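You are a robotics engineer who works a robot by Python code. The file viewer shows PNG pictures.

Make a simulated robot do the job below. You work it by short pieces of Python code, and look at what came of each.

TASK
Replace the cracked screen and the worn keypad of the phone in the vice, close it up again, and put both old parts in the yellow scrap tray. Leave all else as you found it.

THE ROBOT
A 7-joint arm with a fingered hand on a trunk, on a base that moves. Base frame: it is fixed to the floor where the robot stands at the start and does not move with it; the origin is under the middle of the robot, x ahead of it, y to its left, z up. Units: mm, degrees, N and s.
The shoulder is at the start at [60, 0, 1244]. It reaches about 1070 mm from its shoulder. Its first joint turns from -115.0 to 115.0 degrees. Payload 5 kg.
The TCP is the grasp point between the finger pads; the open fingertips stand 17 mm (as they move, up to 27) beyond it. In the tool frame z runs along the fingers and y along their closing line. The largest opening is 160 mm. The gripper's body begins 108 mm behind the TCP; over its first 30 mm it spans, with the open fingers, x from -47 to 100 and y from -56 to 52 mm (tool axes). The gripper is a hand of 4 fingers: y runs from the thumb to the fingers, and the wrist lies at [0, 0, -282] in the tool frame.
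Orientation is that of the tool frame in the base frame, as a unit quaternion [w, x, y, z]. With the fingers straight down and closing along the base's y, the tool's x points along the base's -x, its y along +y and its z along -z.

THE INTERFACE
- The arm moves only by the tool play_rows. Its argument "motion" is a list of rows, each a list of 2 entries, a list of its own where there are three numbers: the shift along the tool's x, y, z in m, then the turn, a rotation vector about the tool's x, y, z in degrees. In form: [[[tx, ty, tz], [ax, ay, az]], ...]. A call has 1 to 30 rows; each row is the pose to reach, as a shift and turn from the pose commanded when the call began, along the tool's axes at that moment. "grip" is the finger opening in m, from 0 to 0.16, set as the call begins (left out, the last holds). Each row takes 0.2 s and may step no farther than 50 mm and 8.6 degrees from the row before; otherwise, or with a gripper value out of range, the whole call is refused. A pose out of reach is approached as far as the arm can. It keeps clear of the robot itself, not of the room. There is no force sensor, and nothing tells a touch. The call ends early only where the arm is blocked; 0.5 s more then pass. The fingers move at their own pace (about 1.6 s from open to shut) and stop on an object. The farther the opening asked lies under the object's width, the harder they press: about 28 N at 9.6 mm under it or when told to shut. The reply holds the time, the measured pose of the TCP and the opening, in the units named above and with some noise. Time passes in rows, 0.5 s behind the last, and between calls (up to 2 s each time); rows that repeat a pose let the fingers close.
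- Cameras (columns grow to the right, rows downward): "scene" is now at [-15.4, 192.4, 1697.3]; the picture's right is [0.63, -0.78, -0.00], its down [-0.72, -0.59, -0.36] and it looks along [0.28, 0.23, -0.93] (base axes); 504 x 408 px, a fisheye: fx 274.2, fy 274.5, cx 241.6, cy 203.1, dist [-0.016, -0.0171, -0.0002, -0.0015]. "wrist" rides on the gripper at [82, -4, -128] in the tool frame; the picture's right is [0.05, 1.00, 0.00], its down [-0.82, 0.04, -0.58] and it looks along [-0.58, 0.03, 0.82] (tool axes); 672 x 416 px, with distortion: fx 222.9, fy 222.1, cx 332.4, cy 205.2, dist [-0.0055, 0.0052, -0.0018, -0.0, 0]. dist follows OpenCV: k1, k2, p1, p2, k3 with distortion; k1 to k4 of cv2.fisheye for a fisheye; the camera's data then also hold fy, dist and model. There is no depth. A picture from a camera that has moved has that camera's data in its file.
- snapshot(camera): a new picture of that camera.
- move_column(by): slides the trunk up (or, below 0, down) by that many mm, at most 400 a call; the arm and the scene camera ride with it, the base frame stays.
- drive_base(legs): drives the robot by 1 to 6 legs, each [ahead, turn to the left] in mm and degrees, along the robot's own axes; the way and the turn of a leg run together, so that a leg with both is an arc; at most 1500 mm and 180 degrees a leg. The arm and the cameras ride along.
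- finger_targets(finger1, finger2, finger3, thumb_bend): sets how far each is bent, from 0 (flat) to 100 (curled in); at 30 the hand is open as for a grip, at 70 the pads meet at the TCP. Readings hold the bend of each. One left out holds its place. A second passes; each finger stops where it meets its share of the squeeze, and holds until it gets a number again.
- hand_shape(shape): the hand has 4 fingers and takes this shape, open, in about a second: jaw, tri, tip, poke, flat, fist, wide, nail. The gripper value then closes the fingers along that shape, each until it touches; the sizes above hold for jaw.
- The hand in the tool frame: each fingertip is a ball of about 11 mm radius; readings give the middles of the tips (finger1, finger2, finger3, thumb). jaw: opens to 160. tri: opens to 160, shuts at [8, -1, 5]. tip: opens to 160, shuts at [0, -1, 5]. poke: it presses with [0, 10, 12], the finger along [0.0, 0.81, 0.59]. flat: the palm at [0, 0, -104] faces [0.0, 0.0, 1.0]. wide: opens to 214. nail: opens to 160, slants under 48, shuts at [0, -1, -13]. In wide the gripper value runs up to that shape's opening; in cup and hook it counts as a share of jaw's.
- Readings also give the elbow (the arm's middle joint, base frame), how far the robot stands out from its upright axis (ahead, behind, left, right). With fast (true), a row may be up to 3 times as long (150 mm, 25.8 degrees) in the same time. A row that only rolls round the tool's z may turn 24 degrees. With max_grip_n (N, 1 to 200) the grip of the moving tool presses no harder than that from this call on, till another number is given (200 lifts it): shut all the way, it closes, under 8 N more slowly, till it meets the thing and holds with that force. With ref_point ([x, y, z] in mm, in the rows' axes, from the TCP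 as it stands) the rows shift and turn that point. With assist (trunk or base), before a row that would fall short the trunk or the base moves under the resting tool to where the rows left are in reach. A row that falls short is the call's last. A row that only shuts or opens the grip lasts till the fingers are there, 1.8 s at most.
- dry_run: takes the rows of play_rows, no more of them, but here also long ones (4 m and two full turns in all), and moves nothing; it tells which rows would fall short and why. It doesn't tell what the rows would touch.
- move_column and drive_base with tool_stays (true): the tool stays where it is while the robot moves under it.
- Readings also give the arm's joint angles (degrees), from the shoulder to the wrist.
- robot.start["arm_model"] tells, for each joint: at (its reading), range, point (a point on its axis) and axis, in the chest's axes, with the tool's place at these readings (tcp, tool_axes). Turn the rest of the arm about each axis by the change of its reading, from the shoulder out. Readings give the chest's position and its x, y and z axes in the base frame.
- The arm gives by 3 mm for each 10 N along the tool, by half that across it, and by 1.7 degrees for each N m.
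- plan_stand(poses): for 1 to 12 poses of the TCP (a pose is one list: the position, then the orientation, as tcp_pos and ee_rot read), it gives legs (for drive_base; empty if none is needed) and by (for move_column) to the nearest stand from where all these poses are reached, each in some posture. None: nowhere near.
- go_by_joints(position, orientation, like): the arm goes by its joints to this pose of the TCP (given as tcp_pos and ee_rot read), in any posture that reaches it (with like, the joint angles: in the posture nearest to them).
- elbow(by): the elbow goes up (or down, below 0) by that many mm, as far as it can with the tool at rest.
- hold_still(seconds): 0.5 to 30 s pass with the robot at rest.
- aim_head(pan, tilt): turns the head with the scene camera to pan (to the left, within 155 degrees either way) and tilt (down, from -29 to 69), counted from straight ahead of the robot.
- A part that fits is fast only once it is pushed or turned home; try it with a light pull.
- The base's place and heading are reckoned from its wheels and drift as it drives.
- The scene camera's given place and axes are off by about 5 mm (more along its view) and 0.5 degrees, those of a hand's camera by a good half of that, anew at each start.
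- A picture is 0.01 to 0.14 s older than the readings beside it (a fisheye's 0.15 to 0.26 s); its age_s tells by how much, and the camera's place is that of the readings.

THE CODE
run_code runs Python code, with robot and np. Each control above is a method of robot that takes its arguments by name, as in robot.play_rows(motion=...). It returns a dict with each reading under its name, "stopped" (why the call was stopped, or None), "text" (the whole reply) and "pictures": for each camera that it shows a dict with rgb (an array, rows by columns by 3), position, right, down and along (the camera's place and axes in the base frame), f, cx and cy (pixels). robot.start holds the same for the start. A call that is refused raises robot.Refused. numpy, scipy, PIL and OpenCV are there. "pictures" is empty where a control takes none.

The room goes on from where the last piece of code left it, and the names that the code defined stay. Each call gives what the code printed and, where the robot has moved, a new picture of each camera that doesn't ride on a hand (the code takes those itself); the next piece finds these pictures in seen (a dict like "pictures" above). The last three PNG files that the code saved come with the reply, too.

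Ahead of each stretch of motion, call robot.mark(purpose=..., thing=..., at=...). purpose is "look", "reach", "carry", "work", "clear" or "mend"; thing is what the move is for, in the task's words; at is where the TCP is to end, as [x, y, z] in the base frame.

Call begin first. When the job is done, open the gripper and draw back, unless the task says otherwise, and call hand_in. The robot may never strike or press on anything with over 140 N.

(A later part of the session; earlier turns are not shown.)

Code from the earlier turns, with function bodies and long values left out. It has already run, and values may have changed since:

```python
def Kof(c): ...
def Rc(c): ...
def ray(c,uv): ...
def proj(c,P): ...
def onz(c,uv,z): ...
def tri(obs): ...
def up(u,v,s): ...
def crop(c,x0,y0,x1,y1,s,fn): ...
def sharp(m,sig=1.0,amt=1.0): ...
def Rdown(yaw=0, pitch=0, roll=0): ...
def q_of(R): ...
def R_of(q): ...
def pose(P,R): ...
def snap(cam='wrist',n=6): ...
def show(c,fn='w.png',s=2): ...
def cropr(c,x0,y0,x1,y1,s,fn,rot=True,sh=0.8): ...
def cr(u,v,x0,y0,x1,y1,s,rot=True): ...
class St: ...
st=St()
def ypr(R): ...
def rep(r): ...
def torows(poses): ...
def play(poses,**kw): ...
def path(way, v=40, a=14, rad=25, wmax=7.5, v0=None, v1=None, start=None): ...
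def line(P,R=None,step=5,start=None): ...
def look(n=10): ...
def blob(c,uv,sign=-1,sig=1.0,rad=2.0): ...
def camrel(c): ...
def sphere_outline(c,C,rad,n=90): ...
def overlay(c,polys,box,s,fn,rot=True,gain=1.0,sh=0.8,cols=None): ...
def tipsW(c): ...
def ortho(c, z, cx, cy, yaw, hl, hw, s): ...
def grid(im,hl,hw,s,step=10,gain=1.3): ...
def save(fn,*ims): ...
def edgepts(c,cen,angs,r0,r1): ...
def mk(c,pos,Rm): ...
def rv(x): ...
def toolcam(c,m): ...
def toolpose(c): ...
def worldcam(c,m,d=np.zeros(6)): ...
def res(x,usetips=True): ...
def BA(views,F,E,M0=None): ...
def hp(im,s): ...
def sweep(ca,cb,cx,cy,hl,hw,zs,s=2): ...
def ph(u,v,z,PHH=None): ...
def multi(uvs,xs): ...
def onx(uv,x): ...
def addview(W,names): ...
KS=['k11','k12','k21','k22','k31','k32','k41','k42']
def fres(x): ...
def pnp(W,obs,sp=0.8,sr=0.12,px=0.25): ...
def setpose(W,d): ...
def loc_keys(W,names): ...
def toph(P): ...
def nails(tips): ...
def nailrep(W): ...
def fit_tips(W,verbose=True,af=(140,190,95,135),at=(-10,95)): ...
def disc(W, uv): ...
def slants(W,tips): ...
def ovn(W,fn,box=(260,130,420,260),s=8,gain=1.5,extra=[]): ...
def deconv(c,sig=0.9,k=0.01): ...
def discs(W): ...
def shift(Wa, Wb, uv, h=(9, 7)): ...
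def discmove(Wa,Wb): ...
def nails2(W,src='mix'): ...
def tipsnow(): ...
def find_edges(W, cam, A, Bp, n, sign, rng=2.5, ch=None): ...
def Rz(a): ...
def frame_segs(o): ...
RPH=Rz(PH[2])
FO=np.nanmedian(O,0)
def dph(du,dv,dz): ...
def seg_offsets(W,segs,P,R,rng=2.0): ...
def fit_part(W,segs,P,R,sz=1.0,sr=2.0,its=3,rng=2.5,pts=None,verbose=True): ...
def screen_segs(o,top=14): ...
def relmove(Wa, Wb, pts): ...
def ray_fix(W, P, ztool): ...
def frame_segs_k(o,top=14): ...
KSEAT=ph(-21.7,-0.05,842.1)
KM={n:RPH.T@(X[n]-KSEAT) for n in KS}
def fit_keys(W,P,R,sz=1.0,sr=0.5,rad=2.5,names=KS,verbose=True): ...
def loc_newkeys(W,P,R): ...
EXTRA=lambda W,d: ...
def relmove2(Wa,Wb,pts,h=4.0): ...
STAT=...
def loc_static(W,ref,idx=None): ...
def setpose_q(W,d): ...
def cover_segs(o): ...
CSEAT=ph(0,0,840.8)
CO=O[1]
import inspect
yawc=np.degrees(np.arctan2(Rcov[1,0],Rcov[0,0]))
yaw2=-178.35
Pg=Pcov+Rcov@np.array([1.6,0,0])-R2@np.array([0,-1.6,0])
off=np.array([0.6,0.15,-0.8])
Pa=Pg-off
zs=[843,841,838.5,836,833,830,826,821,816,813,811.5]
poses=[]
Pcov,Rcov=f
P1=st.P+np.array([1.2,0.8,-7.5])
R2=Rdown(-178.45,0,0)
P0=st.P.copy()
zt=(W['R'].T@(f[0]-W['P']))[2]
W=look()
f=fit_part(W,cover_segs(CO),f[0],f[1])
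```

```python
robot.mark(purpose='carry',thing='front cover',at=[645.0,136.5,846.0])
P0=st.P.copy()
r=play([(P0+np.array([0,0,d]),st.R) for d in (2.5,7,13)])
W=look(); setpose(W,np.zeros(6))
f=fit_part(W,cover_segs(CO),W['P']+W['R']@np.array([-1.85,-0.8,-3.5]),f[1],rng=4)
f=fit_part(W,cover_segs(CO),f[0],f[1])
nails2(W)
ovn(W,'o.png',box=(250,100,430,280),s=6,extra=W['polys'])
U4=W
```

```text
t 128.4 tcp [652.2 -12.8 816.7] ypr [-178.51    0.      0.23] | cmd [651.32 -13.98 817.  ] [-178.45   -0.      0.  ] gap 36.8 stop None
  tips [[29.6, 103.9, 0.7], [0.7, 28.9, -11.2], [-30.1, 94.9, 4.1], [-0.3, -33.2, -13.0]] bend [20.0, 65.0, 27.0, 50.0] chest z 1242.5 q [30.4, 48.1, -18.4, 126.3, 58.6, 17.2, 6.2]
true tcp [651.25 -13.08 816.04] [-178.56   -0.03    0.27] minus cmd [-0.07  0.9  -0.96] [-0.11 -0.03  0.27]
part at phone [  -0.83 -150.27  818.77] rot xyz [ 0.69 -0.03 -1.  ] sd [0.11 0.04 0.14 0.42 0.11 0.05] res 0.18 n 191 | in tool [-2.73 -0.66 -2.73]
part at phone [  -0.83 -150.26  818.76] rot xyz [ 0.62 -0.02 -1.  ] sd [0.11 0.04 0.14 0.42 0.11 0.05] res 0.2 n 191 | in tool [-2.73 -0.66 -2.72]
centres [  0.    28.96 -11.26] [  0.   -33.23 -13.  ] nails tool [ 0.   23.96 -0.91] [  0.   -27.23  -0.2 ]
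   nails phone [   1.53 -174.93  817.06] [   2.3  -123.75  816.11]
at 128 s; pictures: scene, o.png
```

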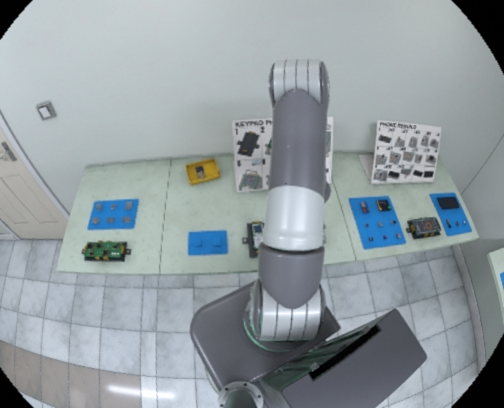

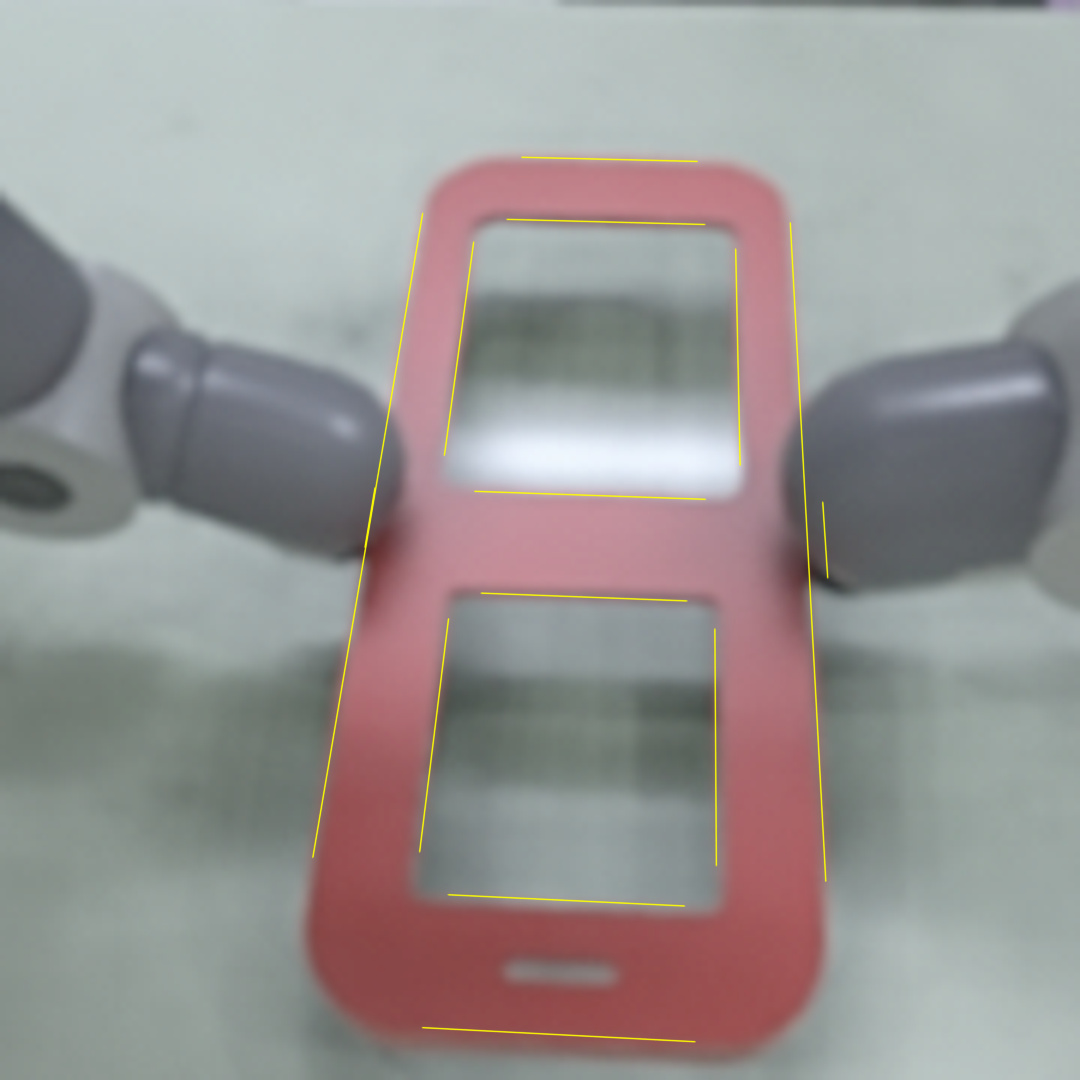

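```python
TCOV=np.array([-1.9,-0.65,-3.5])
R3=Rdown(2.3+0.16-180,0,0)
Pseat=CSEAT-R3@TCOV
print(Pseat)
robot.mark(purpose='carry',thing='front cover',at=[float(x) for x in Pseat])
off=np.array([0.0,0.0,-0.7])
Pa=Pseat-off+np.array([0,0,7.5])
P0=st.P.copy()
way=[(np.array([P0[0],P0[1]+8,866.0]),None),(np.array([Pa[0],Pa[1]-2,866.0]),R3),(Pa,R3)]
ps=path(way,v=26,a=8,rad=22,v1=3)
for p,R in ps: print(np.round(p,1), np.round(ypr(R),2))
```

```text
[645.23 137.13 837.3 ]
[651.3 -12.8 824. ] [-178.45   -0.      0.  ]
[651.3 -10.6 837.8] [-178.45   -0.      0.  ]
[651.2  -4.3 857.4] [-178.45   -0.      0.  ]
[650.3  17.1 866. ] [-178.3   -0.     0. ]
[649.3  41.1 866. ] [-178.15   -0.      0.  ]
[648.2  65.2 866. ] [-177.99   -0.      0.  ]
[647.2  89.2 866. ] [-177.84   -0.      0.  ]
[646.2 113.2 866. ] [-177.68   -0.      0.  ]
[645.3 132.5 863.7] [-177.54   -0.      0.  ]
[645.2 136.5 851.7] [-177.54   -0.      0.  ]
[645.2 137.1 845.5] [-177.54   -0.      0.  ]
at 128 s; pictures: none, as the robot has not moved
```

```python
ps2=ps[:-2]+[(Pa+np.array([0,-0.6,9.0]),R3),(Pa+np.array([0,0,2.5]),R3),(Pa,R3)]
r=play(ps2)
W=look(); setpose(W,np.zeros(6))
U5=W
f=fit_part(W,cover_segs(CO),W['P']+W['R']@TCOV,RPH,rng=3)
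overlay(W,W['polys'],(230,80,450,300),5,'o.png')
show(W,'w.png')
print(STAT)
print(KS)
```

```text
t 131.2 tcp [646.8 135.2 843.1] ypr [-177.48   -0.01   -0.23] | cmd [645.23 137.13 845.5 ] [-177.54   -0.      0.  ] gap 36.8 stop None
  tips [[30.5, 94.2, 4.1], [0.7, 28.9, -11.2], [-29.3, 93.7, 3.9], [-0.3, -33.2, -13.0]] bend [28.0, 65.0, 27.0, 50.0] chest z 1242.7 q [8.0, 42.4, -18.9, 133.1, 61.2, 16.1, 23.9]
true tcp [645.71 135.21 843.53] [-177.47   -0.09   -0.1 ] minus cmd [ 0.49 -1.93 -1.97] [ 0.07 -0.09 -0.1 ]
part at phone [ -0.1   -1.85 846.65] rot xyz [ 1.17 -0.23  0.03] sd [0.1  0.04 0.15 0.51 0.12 0.05] res 0.22 n 178 | in tool [-2.4  -0.76 -3.12]
[array([687.37, 154.18, 839.4 ]), array([688.55, 124.81, 839.4 ]), array([654.2 , 152.85, 839.4 ]), array([655.38, 123.47, 839.4 ]), array([591.58, 154.64, 835.3 ]), array([593.1 , 116.67, 835.3 ]), array([595.36, 147.78, 836.8 ]), array([596.32, 123.8 , 836.8 ]), array([576.87, 147.04, 824.5 ]), array([577.83, 123.06, 824.5 ]), array([714.58, 178.25, 805.33]), array([716.99, 102.48, 806.1 ]), array([569.83, 172.78, 805.8 ]), array([572.88,  96.84, 805.8 ])]
['k11', 'k12', 'k21', 'k22', 'k31', 'k32', 'k41', 'k42']
at 131 s; pictures: scene, o.png, w.png
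```

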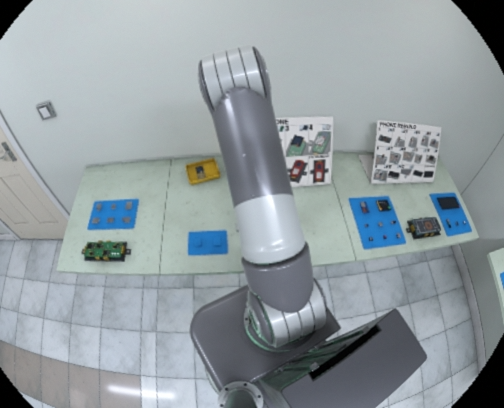

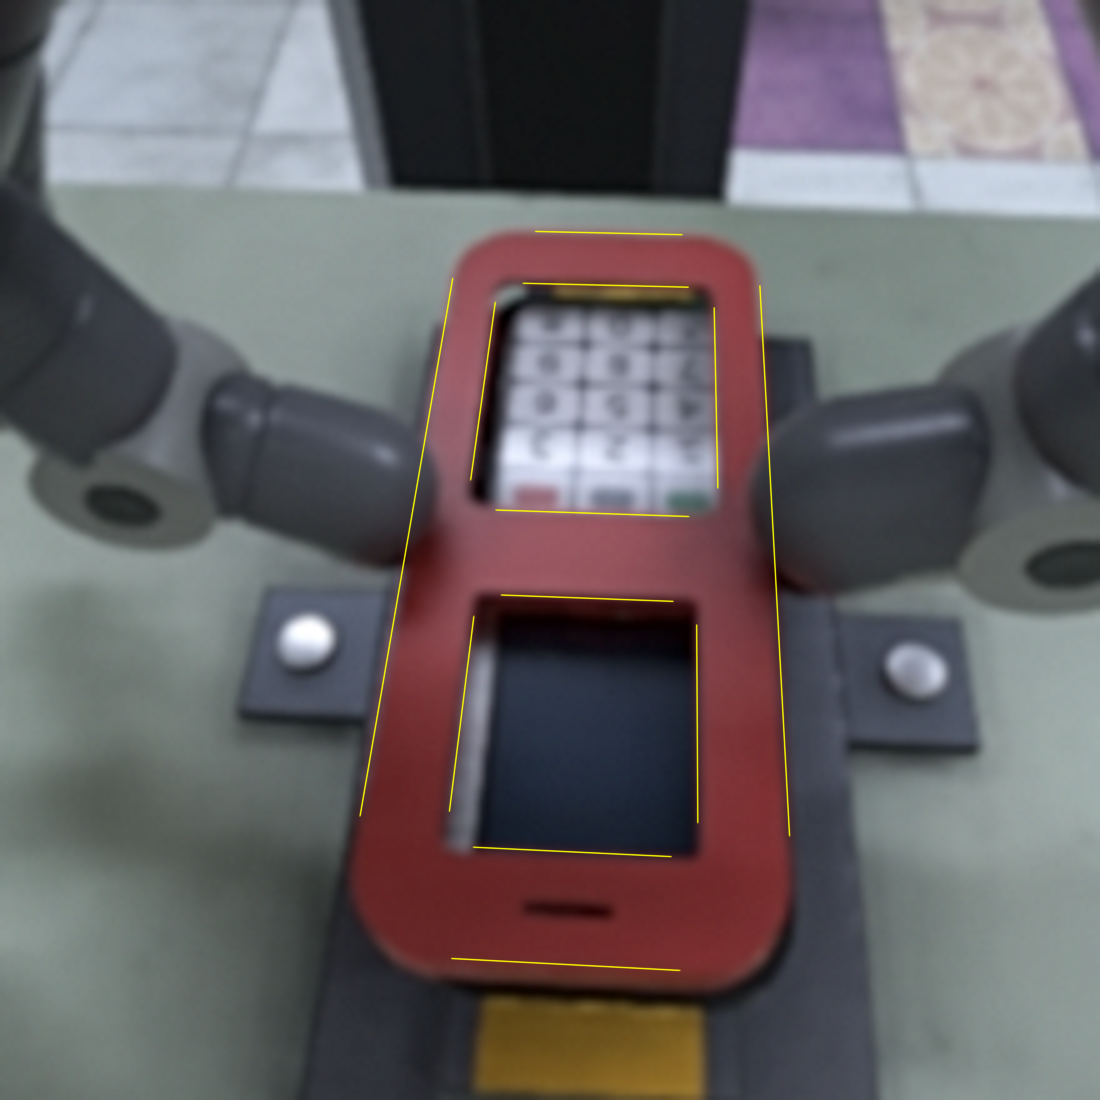

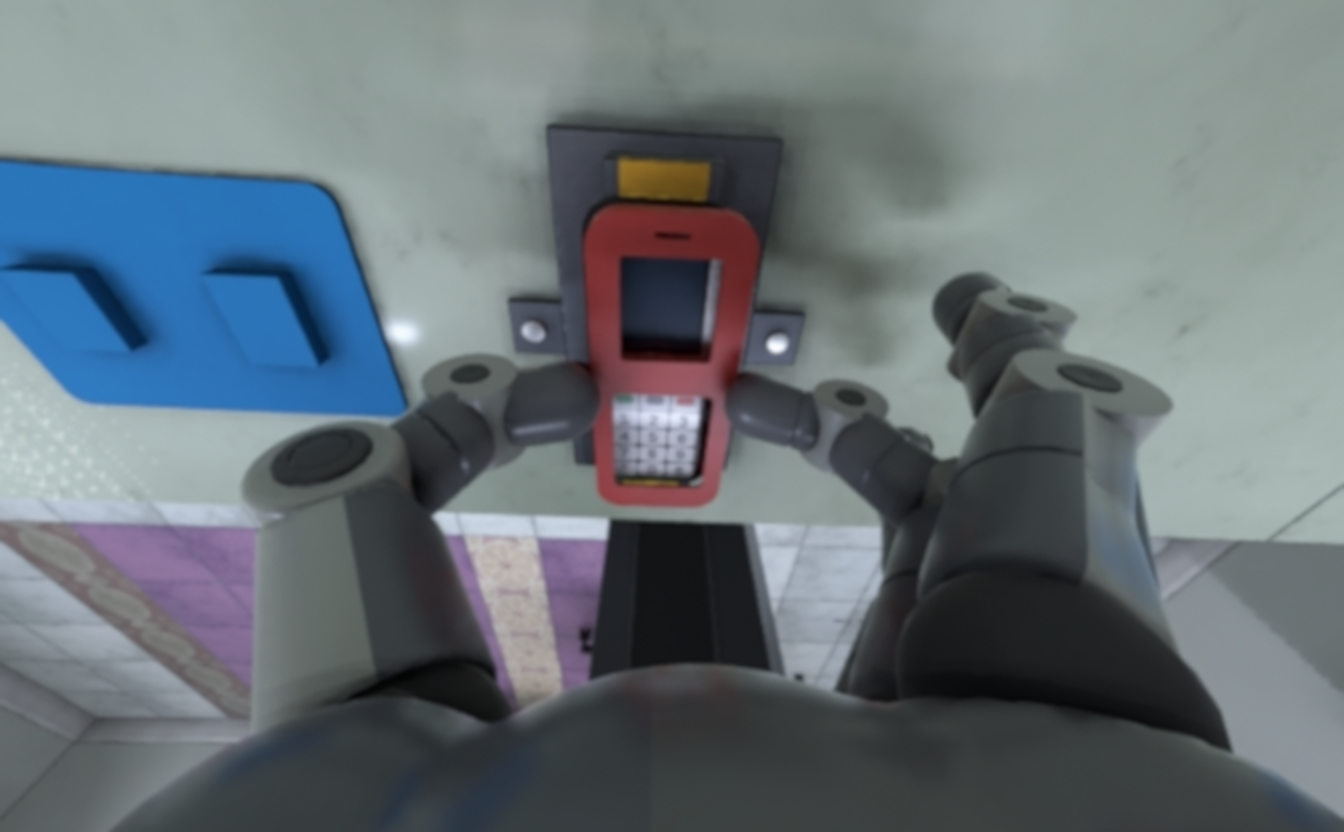

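```python
print({k:np.round(v,2) for k,v in KM.items()}); print(KSEAT if not isinstance(KSEAT,tuple) else KSEAT)
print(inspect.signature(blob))
W=look(n=20); setpose(W,np.zeros(6)); U5=W
KW={k:KSEAT+RPH@np.array(v) for k,v in KM.items()}
def cross(P,s=1.0): return [np.array([P-RPH@[s,0,0],P+RPH@[s,0,0]]),np.array([P-RPH@[0,s,0],P+RPH@[0,s,0]])]
pol=[]
for k in KS: pol+=cross(KW[k])
for p in STAT: pol+=cross(p,1.5)
print(type(W.get('polys')), np.array(U4['polys'][0]).shape)
overlay(W,pol,(285,185,375,260),12,'a.png',gain=1.3)
overlay(W,pol,(245,50,415,250),5,'b.png',gain=1.6)
```

```text
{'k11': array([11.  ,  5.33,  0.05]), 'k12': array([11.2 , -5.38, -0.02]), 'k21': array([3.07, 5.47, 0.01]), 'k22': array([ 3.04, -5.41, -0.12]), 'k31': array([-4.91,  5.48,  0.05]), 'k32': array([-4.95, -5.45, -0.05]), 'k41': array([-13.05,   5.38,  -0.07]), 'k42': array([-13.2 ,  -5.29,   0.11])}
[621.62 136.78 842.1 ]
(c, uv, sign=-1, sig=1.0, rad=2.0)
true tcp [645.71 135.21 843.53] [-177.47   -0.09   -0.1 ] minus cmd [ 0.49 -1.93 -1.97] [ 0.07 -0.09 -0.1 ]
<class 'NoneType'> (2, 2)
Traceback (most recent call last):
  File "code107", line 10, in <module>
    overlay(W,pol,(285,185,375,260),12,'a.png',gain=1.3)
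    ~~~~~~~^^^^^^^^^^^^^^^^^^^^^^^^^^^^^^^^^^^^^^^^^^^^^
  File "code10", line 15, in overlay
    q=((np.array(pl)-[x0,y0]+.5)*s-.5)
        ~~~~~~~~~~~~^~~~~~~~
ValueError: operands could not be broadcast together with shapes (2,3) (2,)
at 131 s; pictures: none, as the robot has not moved
```

```python
pp=[proj(W['cam'],p) for p in pol]
overlay(W,pp,(285,185,375,260),12,'a.png',gain=1.3)
overlay(W,pp,(245,50,415,250),5,'b.png',gain=1.6)
```

```text
at 131 s; pictures: a.png, b.png
```

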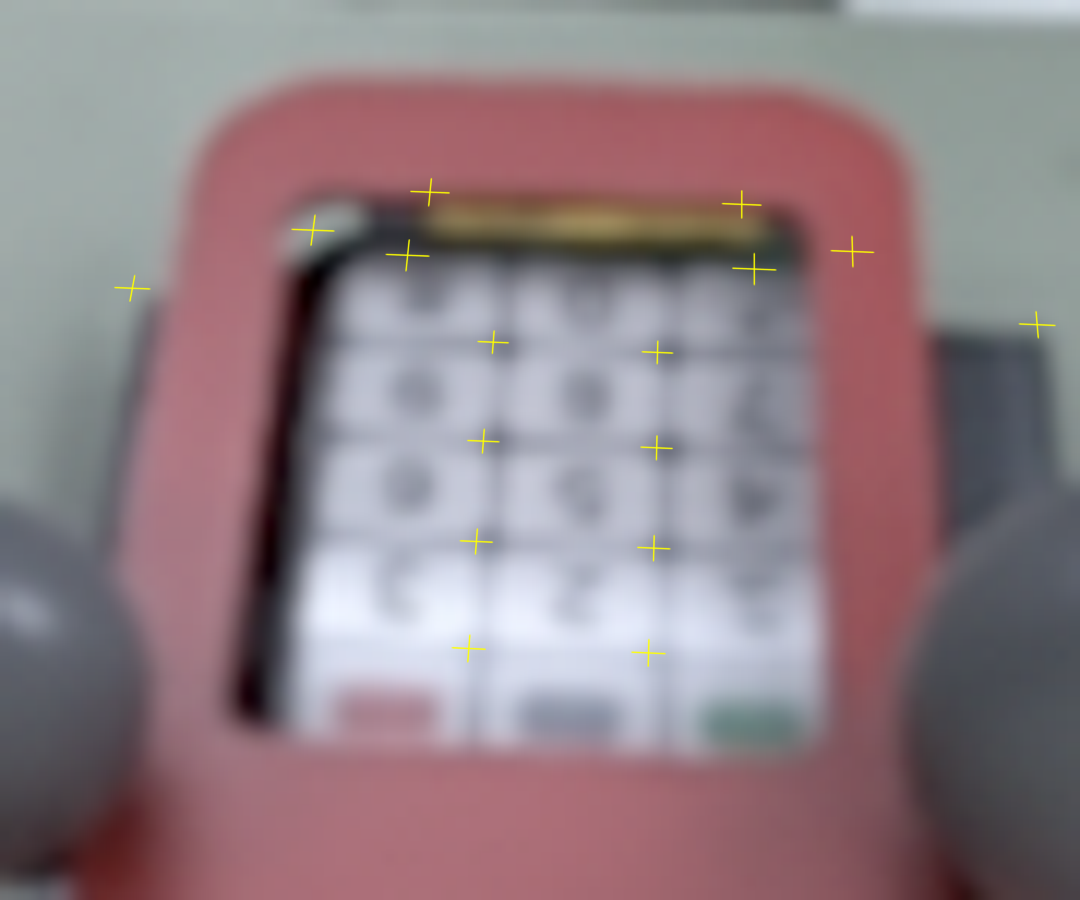

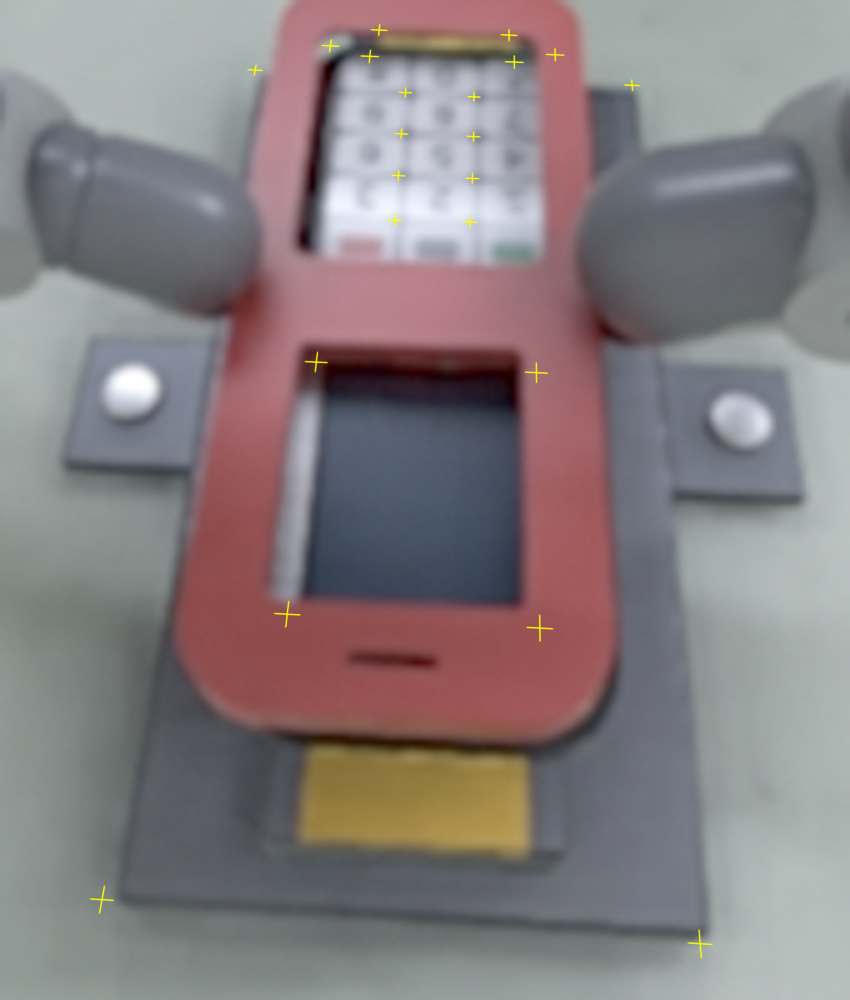

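```python
print(cover_segs(CO)); print(FO); print(frame_segs(FO))
c=W['cam']
C0=ph(0,0,0)
def ort(W,z,hl=80,hw=45,s=8,u0=0):
    p=ph(u0,0,z)
    return ortho(W['cam'],z,p[0],p[1],2.3,hl,hw,s)
ims=[grid(ort(W,z,s=6),80,45,6,gain=1.5) for z in (805.8,842.1,846.9)]
save('a.png',*ims)
```

```text
[((np.float64(-55.20225301747867), -12, 0), (np.float64(-55.20225301747867), 12, 0), -1, (1, -0.6, -0.4)), ((np.float64(56.55099411756092), -12, 0), (np.float64(56.55099411756092), 12, 0), 1, (1, -0.6, -0.4)), ((-44, np.float64(24.10768419263534), 0), (42, np.float64(24.10768419263534), 0), -1, (1, -0.6, -0.4)), ((-44, np.float64(-24.22898551288262), 0), (42, np.float64(-24.22898551288262), 0), 1, (1, -0.6, -0.4)), ((np.float64(12.802707790636816), -11, 0), (np.float64(12.802707790636816), 11, 0), 1, (1, -0.6, -0.4)), ((np.float64(44.87270336571612), -11, 0), (np.float64(44.87270336571612), 11, 0), -1, (1, -0.6, -0.4)), ((16, np.float64(13.93402467236388), 0), (41, np.float64(13.93402467236388), 0), 1, (1, -0.6, -0.4)), ((16, np.float64(-14.152092256578339), 0), (41, np.float64(-14.152092256578339), 0), -1, (1, -0.6, -0.4)), ((np.float64(-43.24712037620762), -13, 0), (np.float64(-43.24712037620762), 13, 0), 1, (1, -0.6, -0.4)), ((np.float64(-0.22336163737708148), -13, 0), (np.float64(-0.22336163737708148), 13, 0), -1, (1, -0.6, -0.4)), ((-39, np.float64(16.921565101322596), 0), (-5, np.float64(16.921565101322596), 0), 1, (1, -0.6, -0.4)), ((-39, np.float64(-16.95340858632425), 0), (-5, np.float64(-16.95340858632425), 0), -1, (1, -0.6, -0.4))]
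[-17.51  16.55  14.62 -14.91 -20.17  20.11  18.45 -18.68]
[((np.float64(-17.50788179217593), -12, 0), (np.float64(-17.50788179217593), 12, 0), 1), ((np.float64(16.546308273243934), -12, 0), (np.float64(16.546308273243934), 12, 0), -1), ((-15, np.float64(14.615298854101717), 0), (14, np.float64(14.615298854101717), 0), 1), ((-15, np.float64(-14.906940139185828), 0), (14, np.float64(-14.906940139185828), 0), -1), ((np.float64(-20.16954788148518), -16, 0), (np.float64(-20.16954788148518), 16, 0), -1), ((np.float64(20.11256446820434), -15, 0), (np.float64(20.11256446820434), 15, 0), 1), ((-19, np.float64(18.450847358833364), 0), (-9, np.float64(18.450847358833364), 0), -1), ((-19, np.float64(-18.684243945260267), 0), (-9, np.float64(-18.684243945260267), 0), 1)]
at 131 s; pictures: a.png
```

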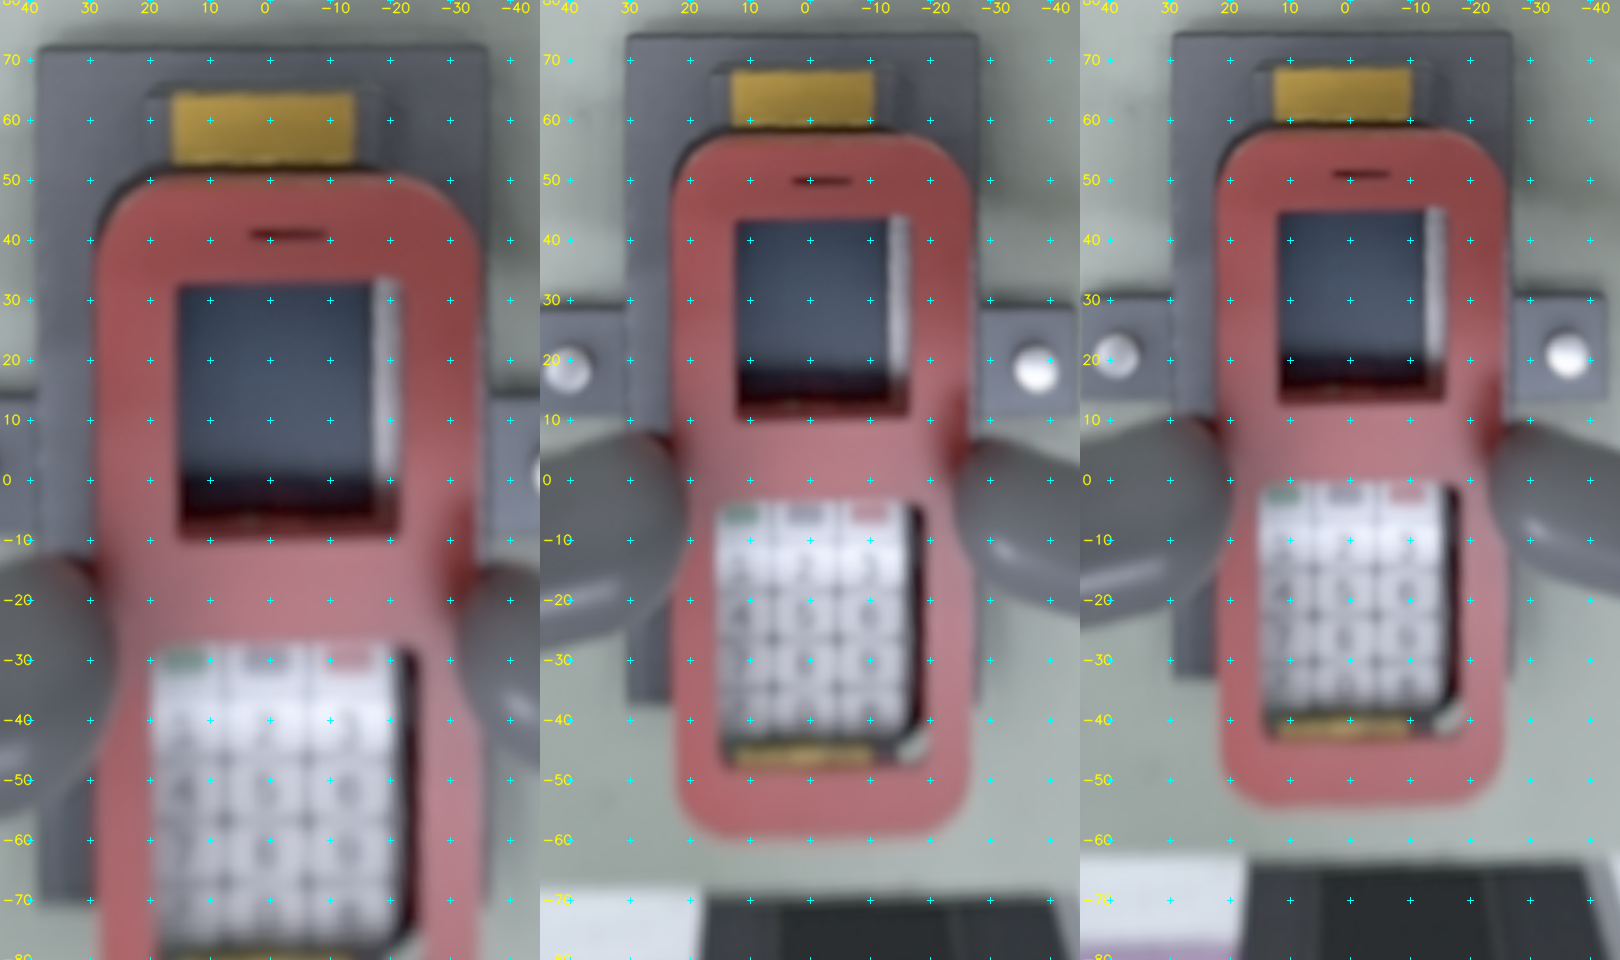

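```python
def vice_segs(hw=37.6,uf=72.5):
    return [((uf,-33,0),(uf,33,0),1),((45,hw,0),(70,hw,0),-1),((58,-hw,0),(70,-hw,0),1)]
def relcheck(W,rows=('k21','k22','k31','k32','k41','k42')):
    # offsets of the phone's features in this picture, in the phone's axes
    out=[]
    for k in rows:
        p=KW[k]+dph(0.2,OFFV,0)
        uv=blob(W,proj(W['cam'],p)[0],rad=2.5)
        q=onz(W['cam'],uv,p[2])[0]
        out.append((RPH.T@(q-KW[k]))[:2])
    out=np.array(out); print('key offsets',np.round(out,2).tolist(),'mean',np.round(np.median(out,0),2))
    return np.median(out,0)
OFFV=0.9
try:
    print(relcheck(U5))
except Exception as e:
    import traceback; traceback.print_exc()
P0=st.P.copy(); P1=P0+dph(0.3,2.7,-1.2)
r=play([(P0+dph(0.2,1.8,0),R3),(P1,R3)])
W=look(n=20); setpose(W,np.zeros(6)); U6=W
f=fit_part(W,cover_segs(CO),W['P']+W['R']@TCOV,RPH,rng=3)
try: relcheck(W)
except Exception as e: print(e)
zc=(W['P']+W['R']@TCOV)[2]; print('cover top',zc, toph(W['P']+W['R']@TCOV))
ims=[grid(ort(W,z,s=6),80,45,6,gain=1.5) for z in (805.8,842.1,zc)]
save('a.png',*ims)
```

```text
key offsets [[-0.27, 0.97], [-0.17, 0.88], [0.11, 0.82], [-0.0, 0.96], [-0.12, 1.05], [0.11, 0.66]] mean [-0.06  0.92]
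[-0.06  0.92]
t 131.9 tcp [646.2 138.7 844. ] ypr [-177.48   -0.12   -0.23] | cmd [645.42 139.84 844.3 ] [-177.54   -0.      0.  ] gap 36.8 stop None
  tips [[30.5, 94.2, 4.1], [0.7, 28.9, -11.2], [-29.3, 93.7, 3.9], [-0.3, -33.2, -13.0]] bend [28.0, 65.0, 27.0, 50.0] chest z 1242.7 q [7.4, 42.4, -18.8, 133.0, 61.3, 16.1, 24.3]
true tcp [645.63 139.1  843.49] [-177.52   -0.15   -0.11] minus cmd [ 0.21 -0.75 -0.81] [ 0.02 -0.15 -0.11]
part at phone [ -0.11   1.97 846.13] rot xyz [ 0.99 -0.03  0.17] sd [0.08 0.04 0.13 0.44 0.11 0.05] res 0.2 n 185 | in tool [-2.49 -0.68 -2.64]
key offsets [[-0.54, 0.8], [-0.64, 0.84], [-0.19, 0.74], [-0.29, 0.87], [-0.42, 0.88], [-0.31, 0.71]] mean [-0.37  0.82]
cover top 846.9866179825411 [  0.47   1.94 846.99]
at 132 s; pictures: scene, a.png
```

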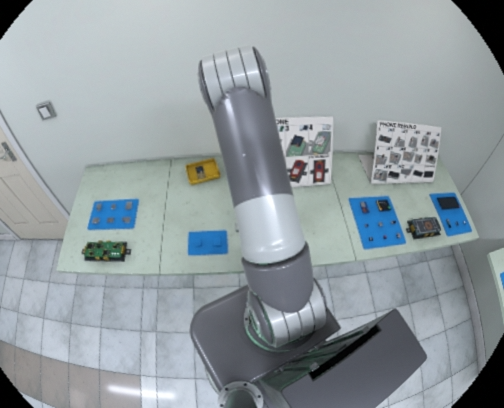

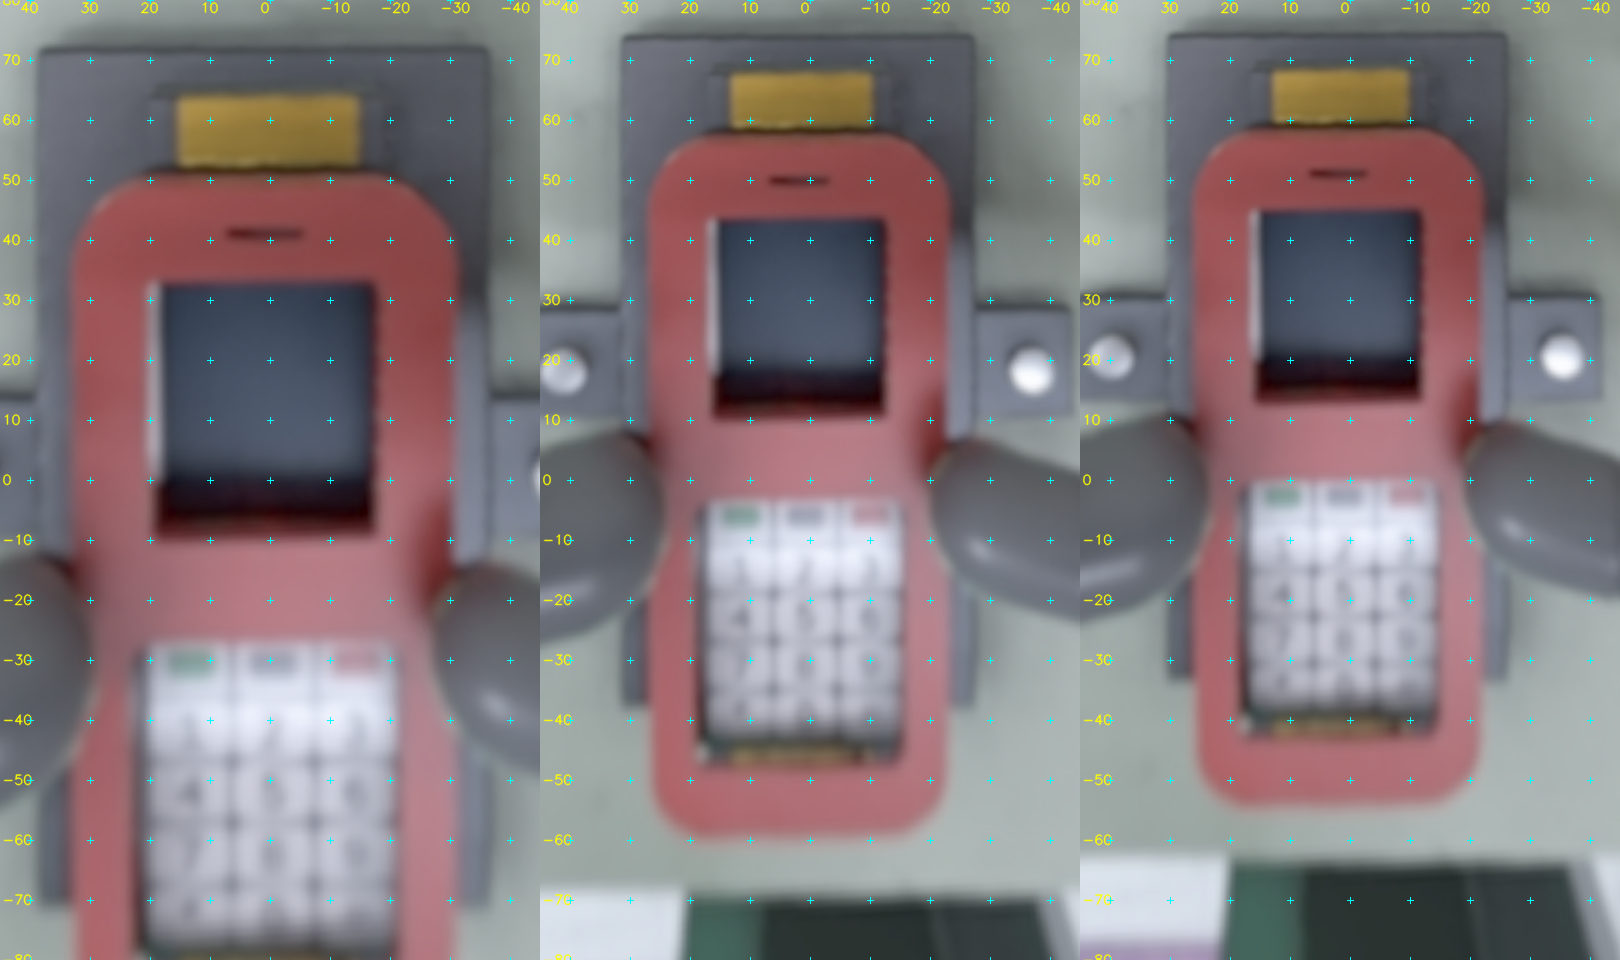

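```python
P0=st.P.copy(); P1=P0+dph(-0.4,-0.8,-2.4)
r=play([(P0+dph(-0.3,-0.7,-1.2),R3),(P1,R3)])
def meas(W):
    setpose(W,np.zeros(6))
    f=fit_part(W,cover_segs(CO),W['P']+W['R']@TCOV,RPH,rng=3)
    k=relcheck(W)
    zc=f[0][2]
    ims=[grid(ort(W,z,s=6),80,45,6,gain=1.5) for z in (805.8,842.1,zc)]
    save('a.png',*ims)
    print('cover minus phone (u,v):',toph(f[0])[:2]-k)
    return f
W=look(n=20); U7=W
f=meas(W)
```

```text
t 132.8 tcp [645.  138.8 840.4] ypr [-177.59   -0.12   -0.23] | cmd [645.05 139.03 841.9 ] [-177.54   -0.      0.  ] gap 36.8 stop None
  tips [[30.5, 94.2, 4.1], [0.7, 28.9, -11.2], [-29.3, 93.7, 3.9], [-0.3, -33.2, -13.0]] bend [28.0, 65.0, 27.0, 50.0] chest z 1242.7 q [8.2, 42.7, -18.0, 133.0, 62.2, 15.4, 23.7]
true tcp [643.85 139.16 840.57] [-177.6    -0.17   -0.16] minus cmd [-1.2   0.14 -1.33] [-0.06 -0.17 -0.16]
part at phone [ -1.8    2.03 843.31] rot xyz [ 1.4  -0.16  0.17] sd [0.07 0.04 0.13 0.45 0.11 0.05] res 0.19 n 185 | in tool [-2.4  -0.61 -2.75]
key offsets [[-1.18, 1.0], [-1.28, 1.02], [-0.87, 0.94], [-1.08, 1.11], [-0.93, 1.02], [-0.63, 1.0]] mean [-1.01  1.01]
cover minus phone (u,v): [-0.79  1.02]
at 133 s; pictures: scene, a.png
```

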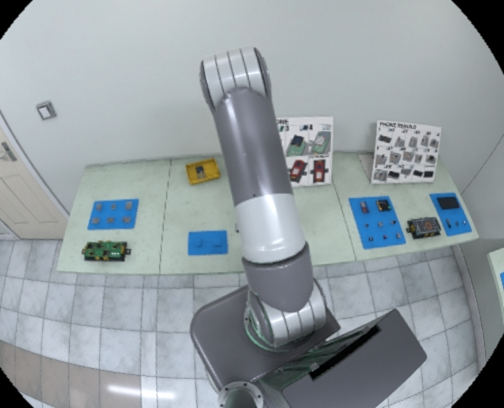

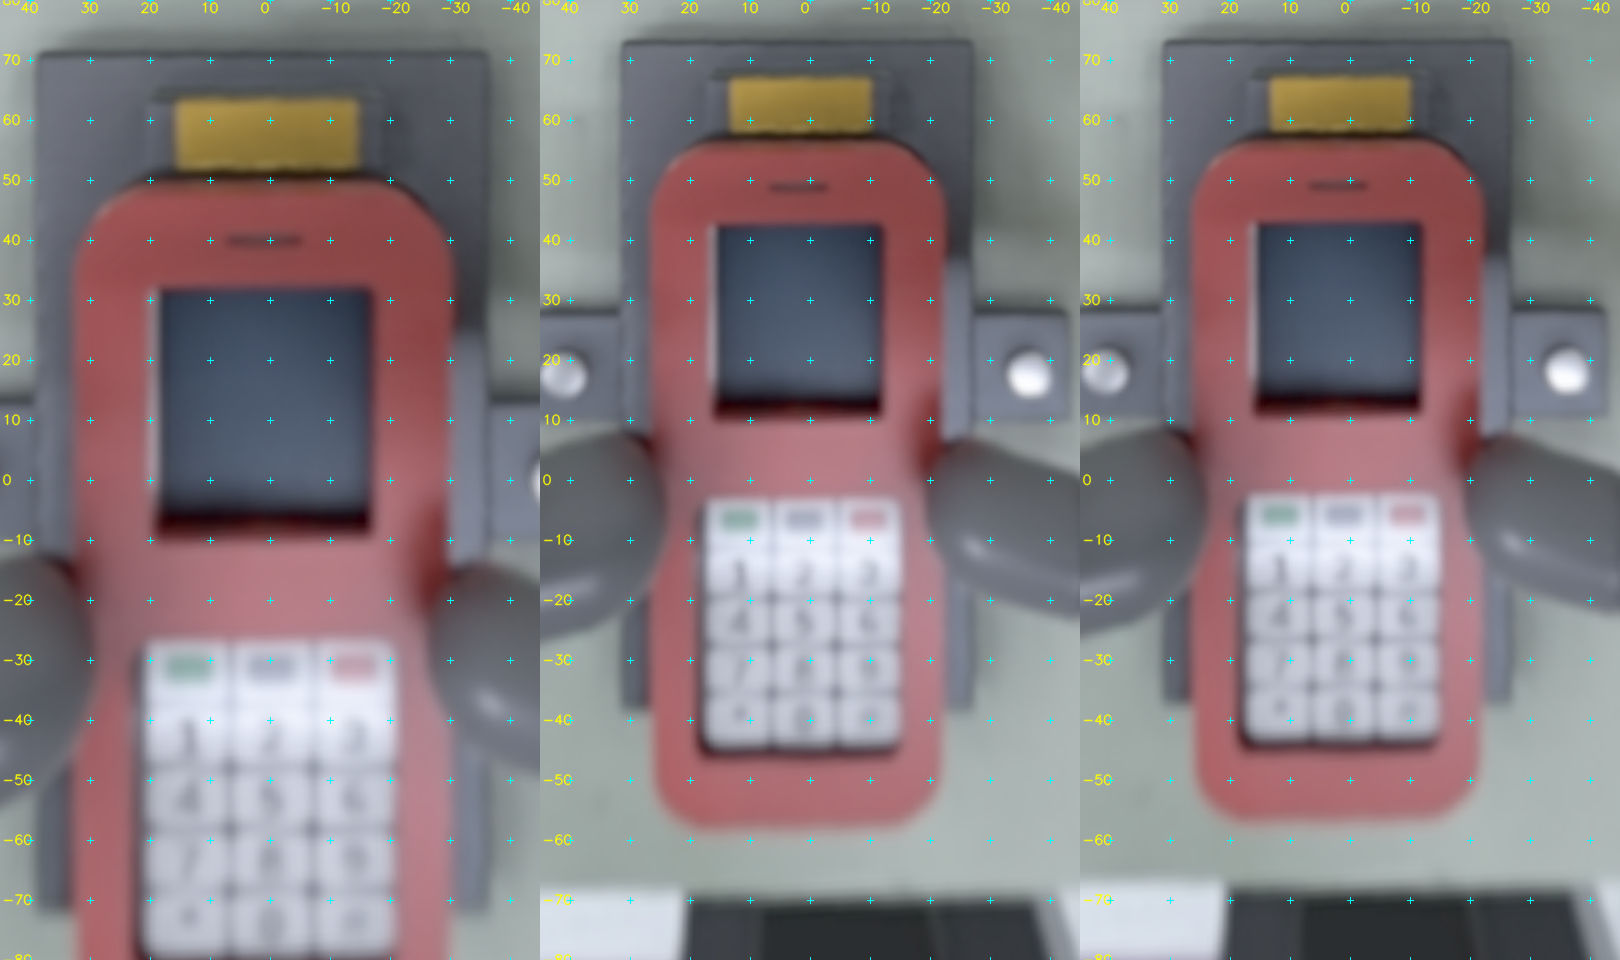

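```python
P0=st.P.copy(); P1=P0+dph(0.8,-1.0,0.0)
r=play([(P1,R3)])
W=look(n=20); U8=W
f=meas(W)
```

```text
t 133.1 tcp [645.5 138.8 840.7] ypr [-177.59   -0.12   -0.23] | cmd [645.89 138.06 841.9 ] [-177.54   -0.      0.  ] gap 36.8 stop None
  tips [[30.5, 94.2, 4.1], [0.7, 28.9, -11.2], [-29.3, 93.7, 3.9], [-0.3, -33.2, -13.0]] bend [28.0, 65.0, 27.0, 50.0] chest z 1242.7 q [8.1, 42.7, -18.1, 133.0, 62.1, 15.5, 23.7]
true tcp [644.36 139.15 840.86] [-177.59   -0.18   -0.16] minus cmd [-1.53  1.1  -1.04] [-0.05 -0.18 -0.16]
part at phone [ -1.37   2.04 843.66] rot xyz [ 1.07 -0.23  0.16] sd [0.08 0.04 0.14 0.44 0.11 0.05] res 0.2 n 188 | in tool [-2.47 -0.64 -2.8 ]
key offsets [[-1.09, 1.01], [-1.19, 1.02], [-0.77, 0.87], [-0.99, 1.19], [-0.84, 1.1], [-0.63, 1.0]] mean [-0.91  1.01]
cover minus phone (u,v): [-0.45  1.03]
at 133 s; pictures: scene, a.png
```

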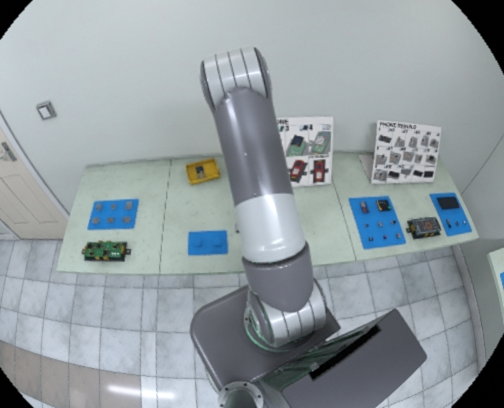

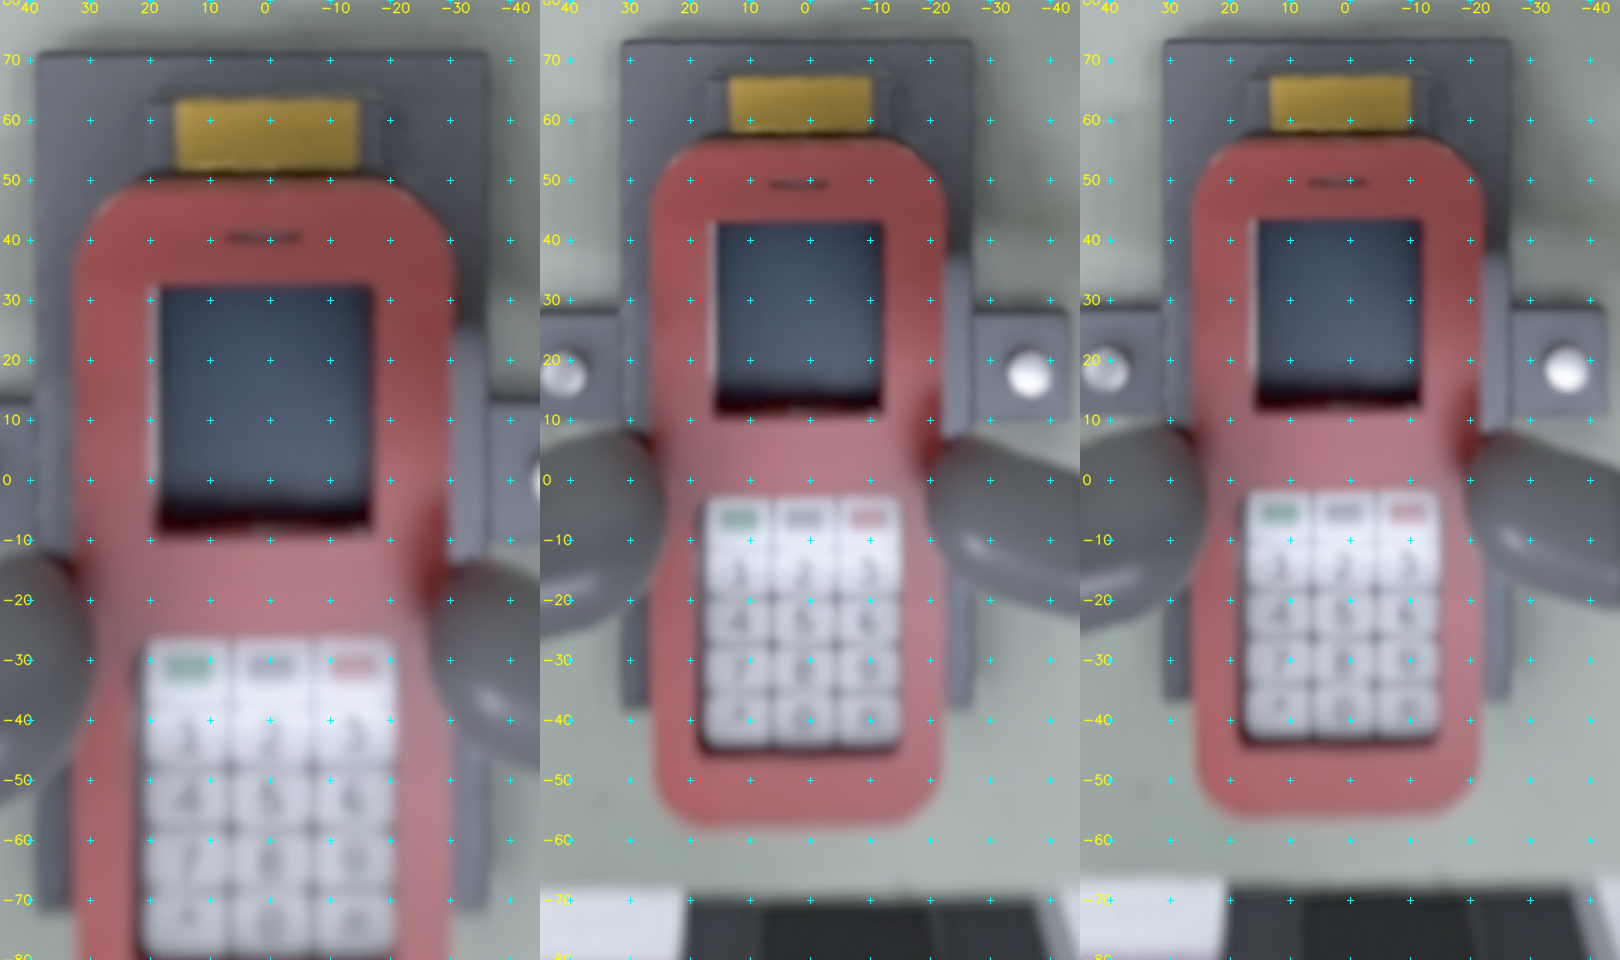

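```python
P0=st.P.copy(); P1=P0+dph(0.3,-0.9,0.0)
r=play([(P1,R3)])
W=look(n=20); U9=W
f=meas(W)
```

```text
t 133.6 tcp [646.1 137.9 842.8] ypr [-177.48   -0.12   -0.23] | cmd [646.23 137.17 841.9 ] [-177.54   -0.      0.  ] gap 36.8 stop None
  tips [[30.5, 94.2, 4.1], [0.7, 28.9, -11.2], [-29.3, 93.7, 3.9], [-0.3, -33.2, -13.0]] bend [28.0, 65.0, 27.0, 50.0] chest z 1242.7 q [7.9, 42.7, -18.5, 132.9, 61.6, 15.9, 23.9]
true tcp [645.49 137.71 842.38] [-177.58   -0.17   -0.17] minus cmd [-0.73  0.54  0.48] [-0.04 -0.17 -0.17]
part at phone [ -0.32   0.59 845.09] rot xyz [ 1.28 -0.2  -0.03] sd [0.08 0.04 0.14 0.46 0.11 0.06] res 0.21 n 189 | in tool [-2.5  -0.68 -2.72]
key offsets [[-1.56, 0.64], [-1.57, 0.71], [-1.25, 0.49], [-1.47, 0.72], [-1.24, 0.63], [-1.13, 0.43]] mean [-1.36  0.63]
cover minus phone (u,v): [ 1.04 -0.05]
at 134 s; pictures: scene, a.png
```

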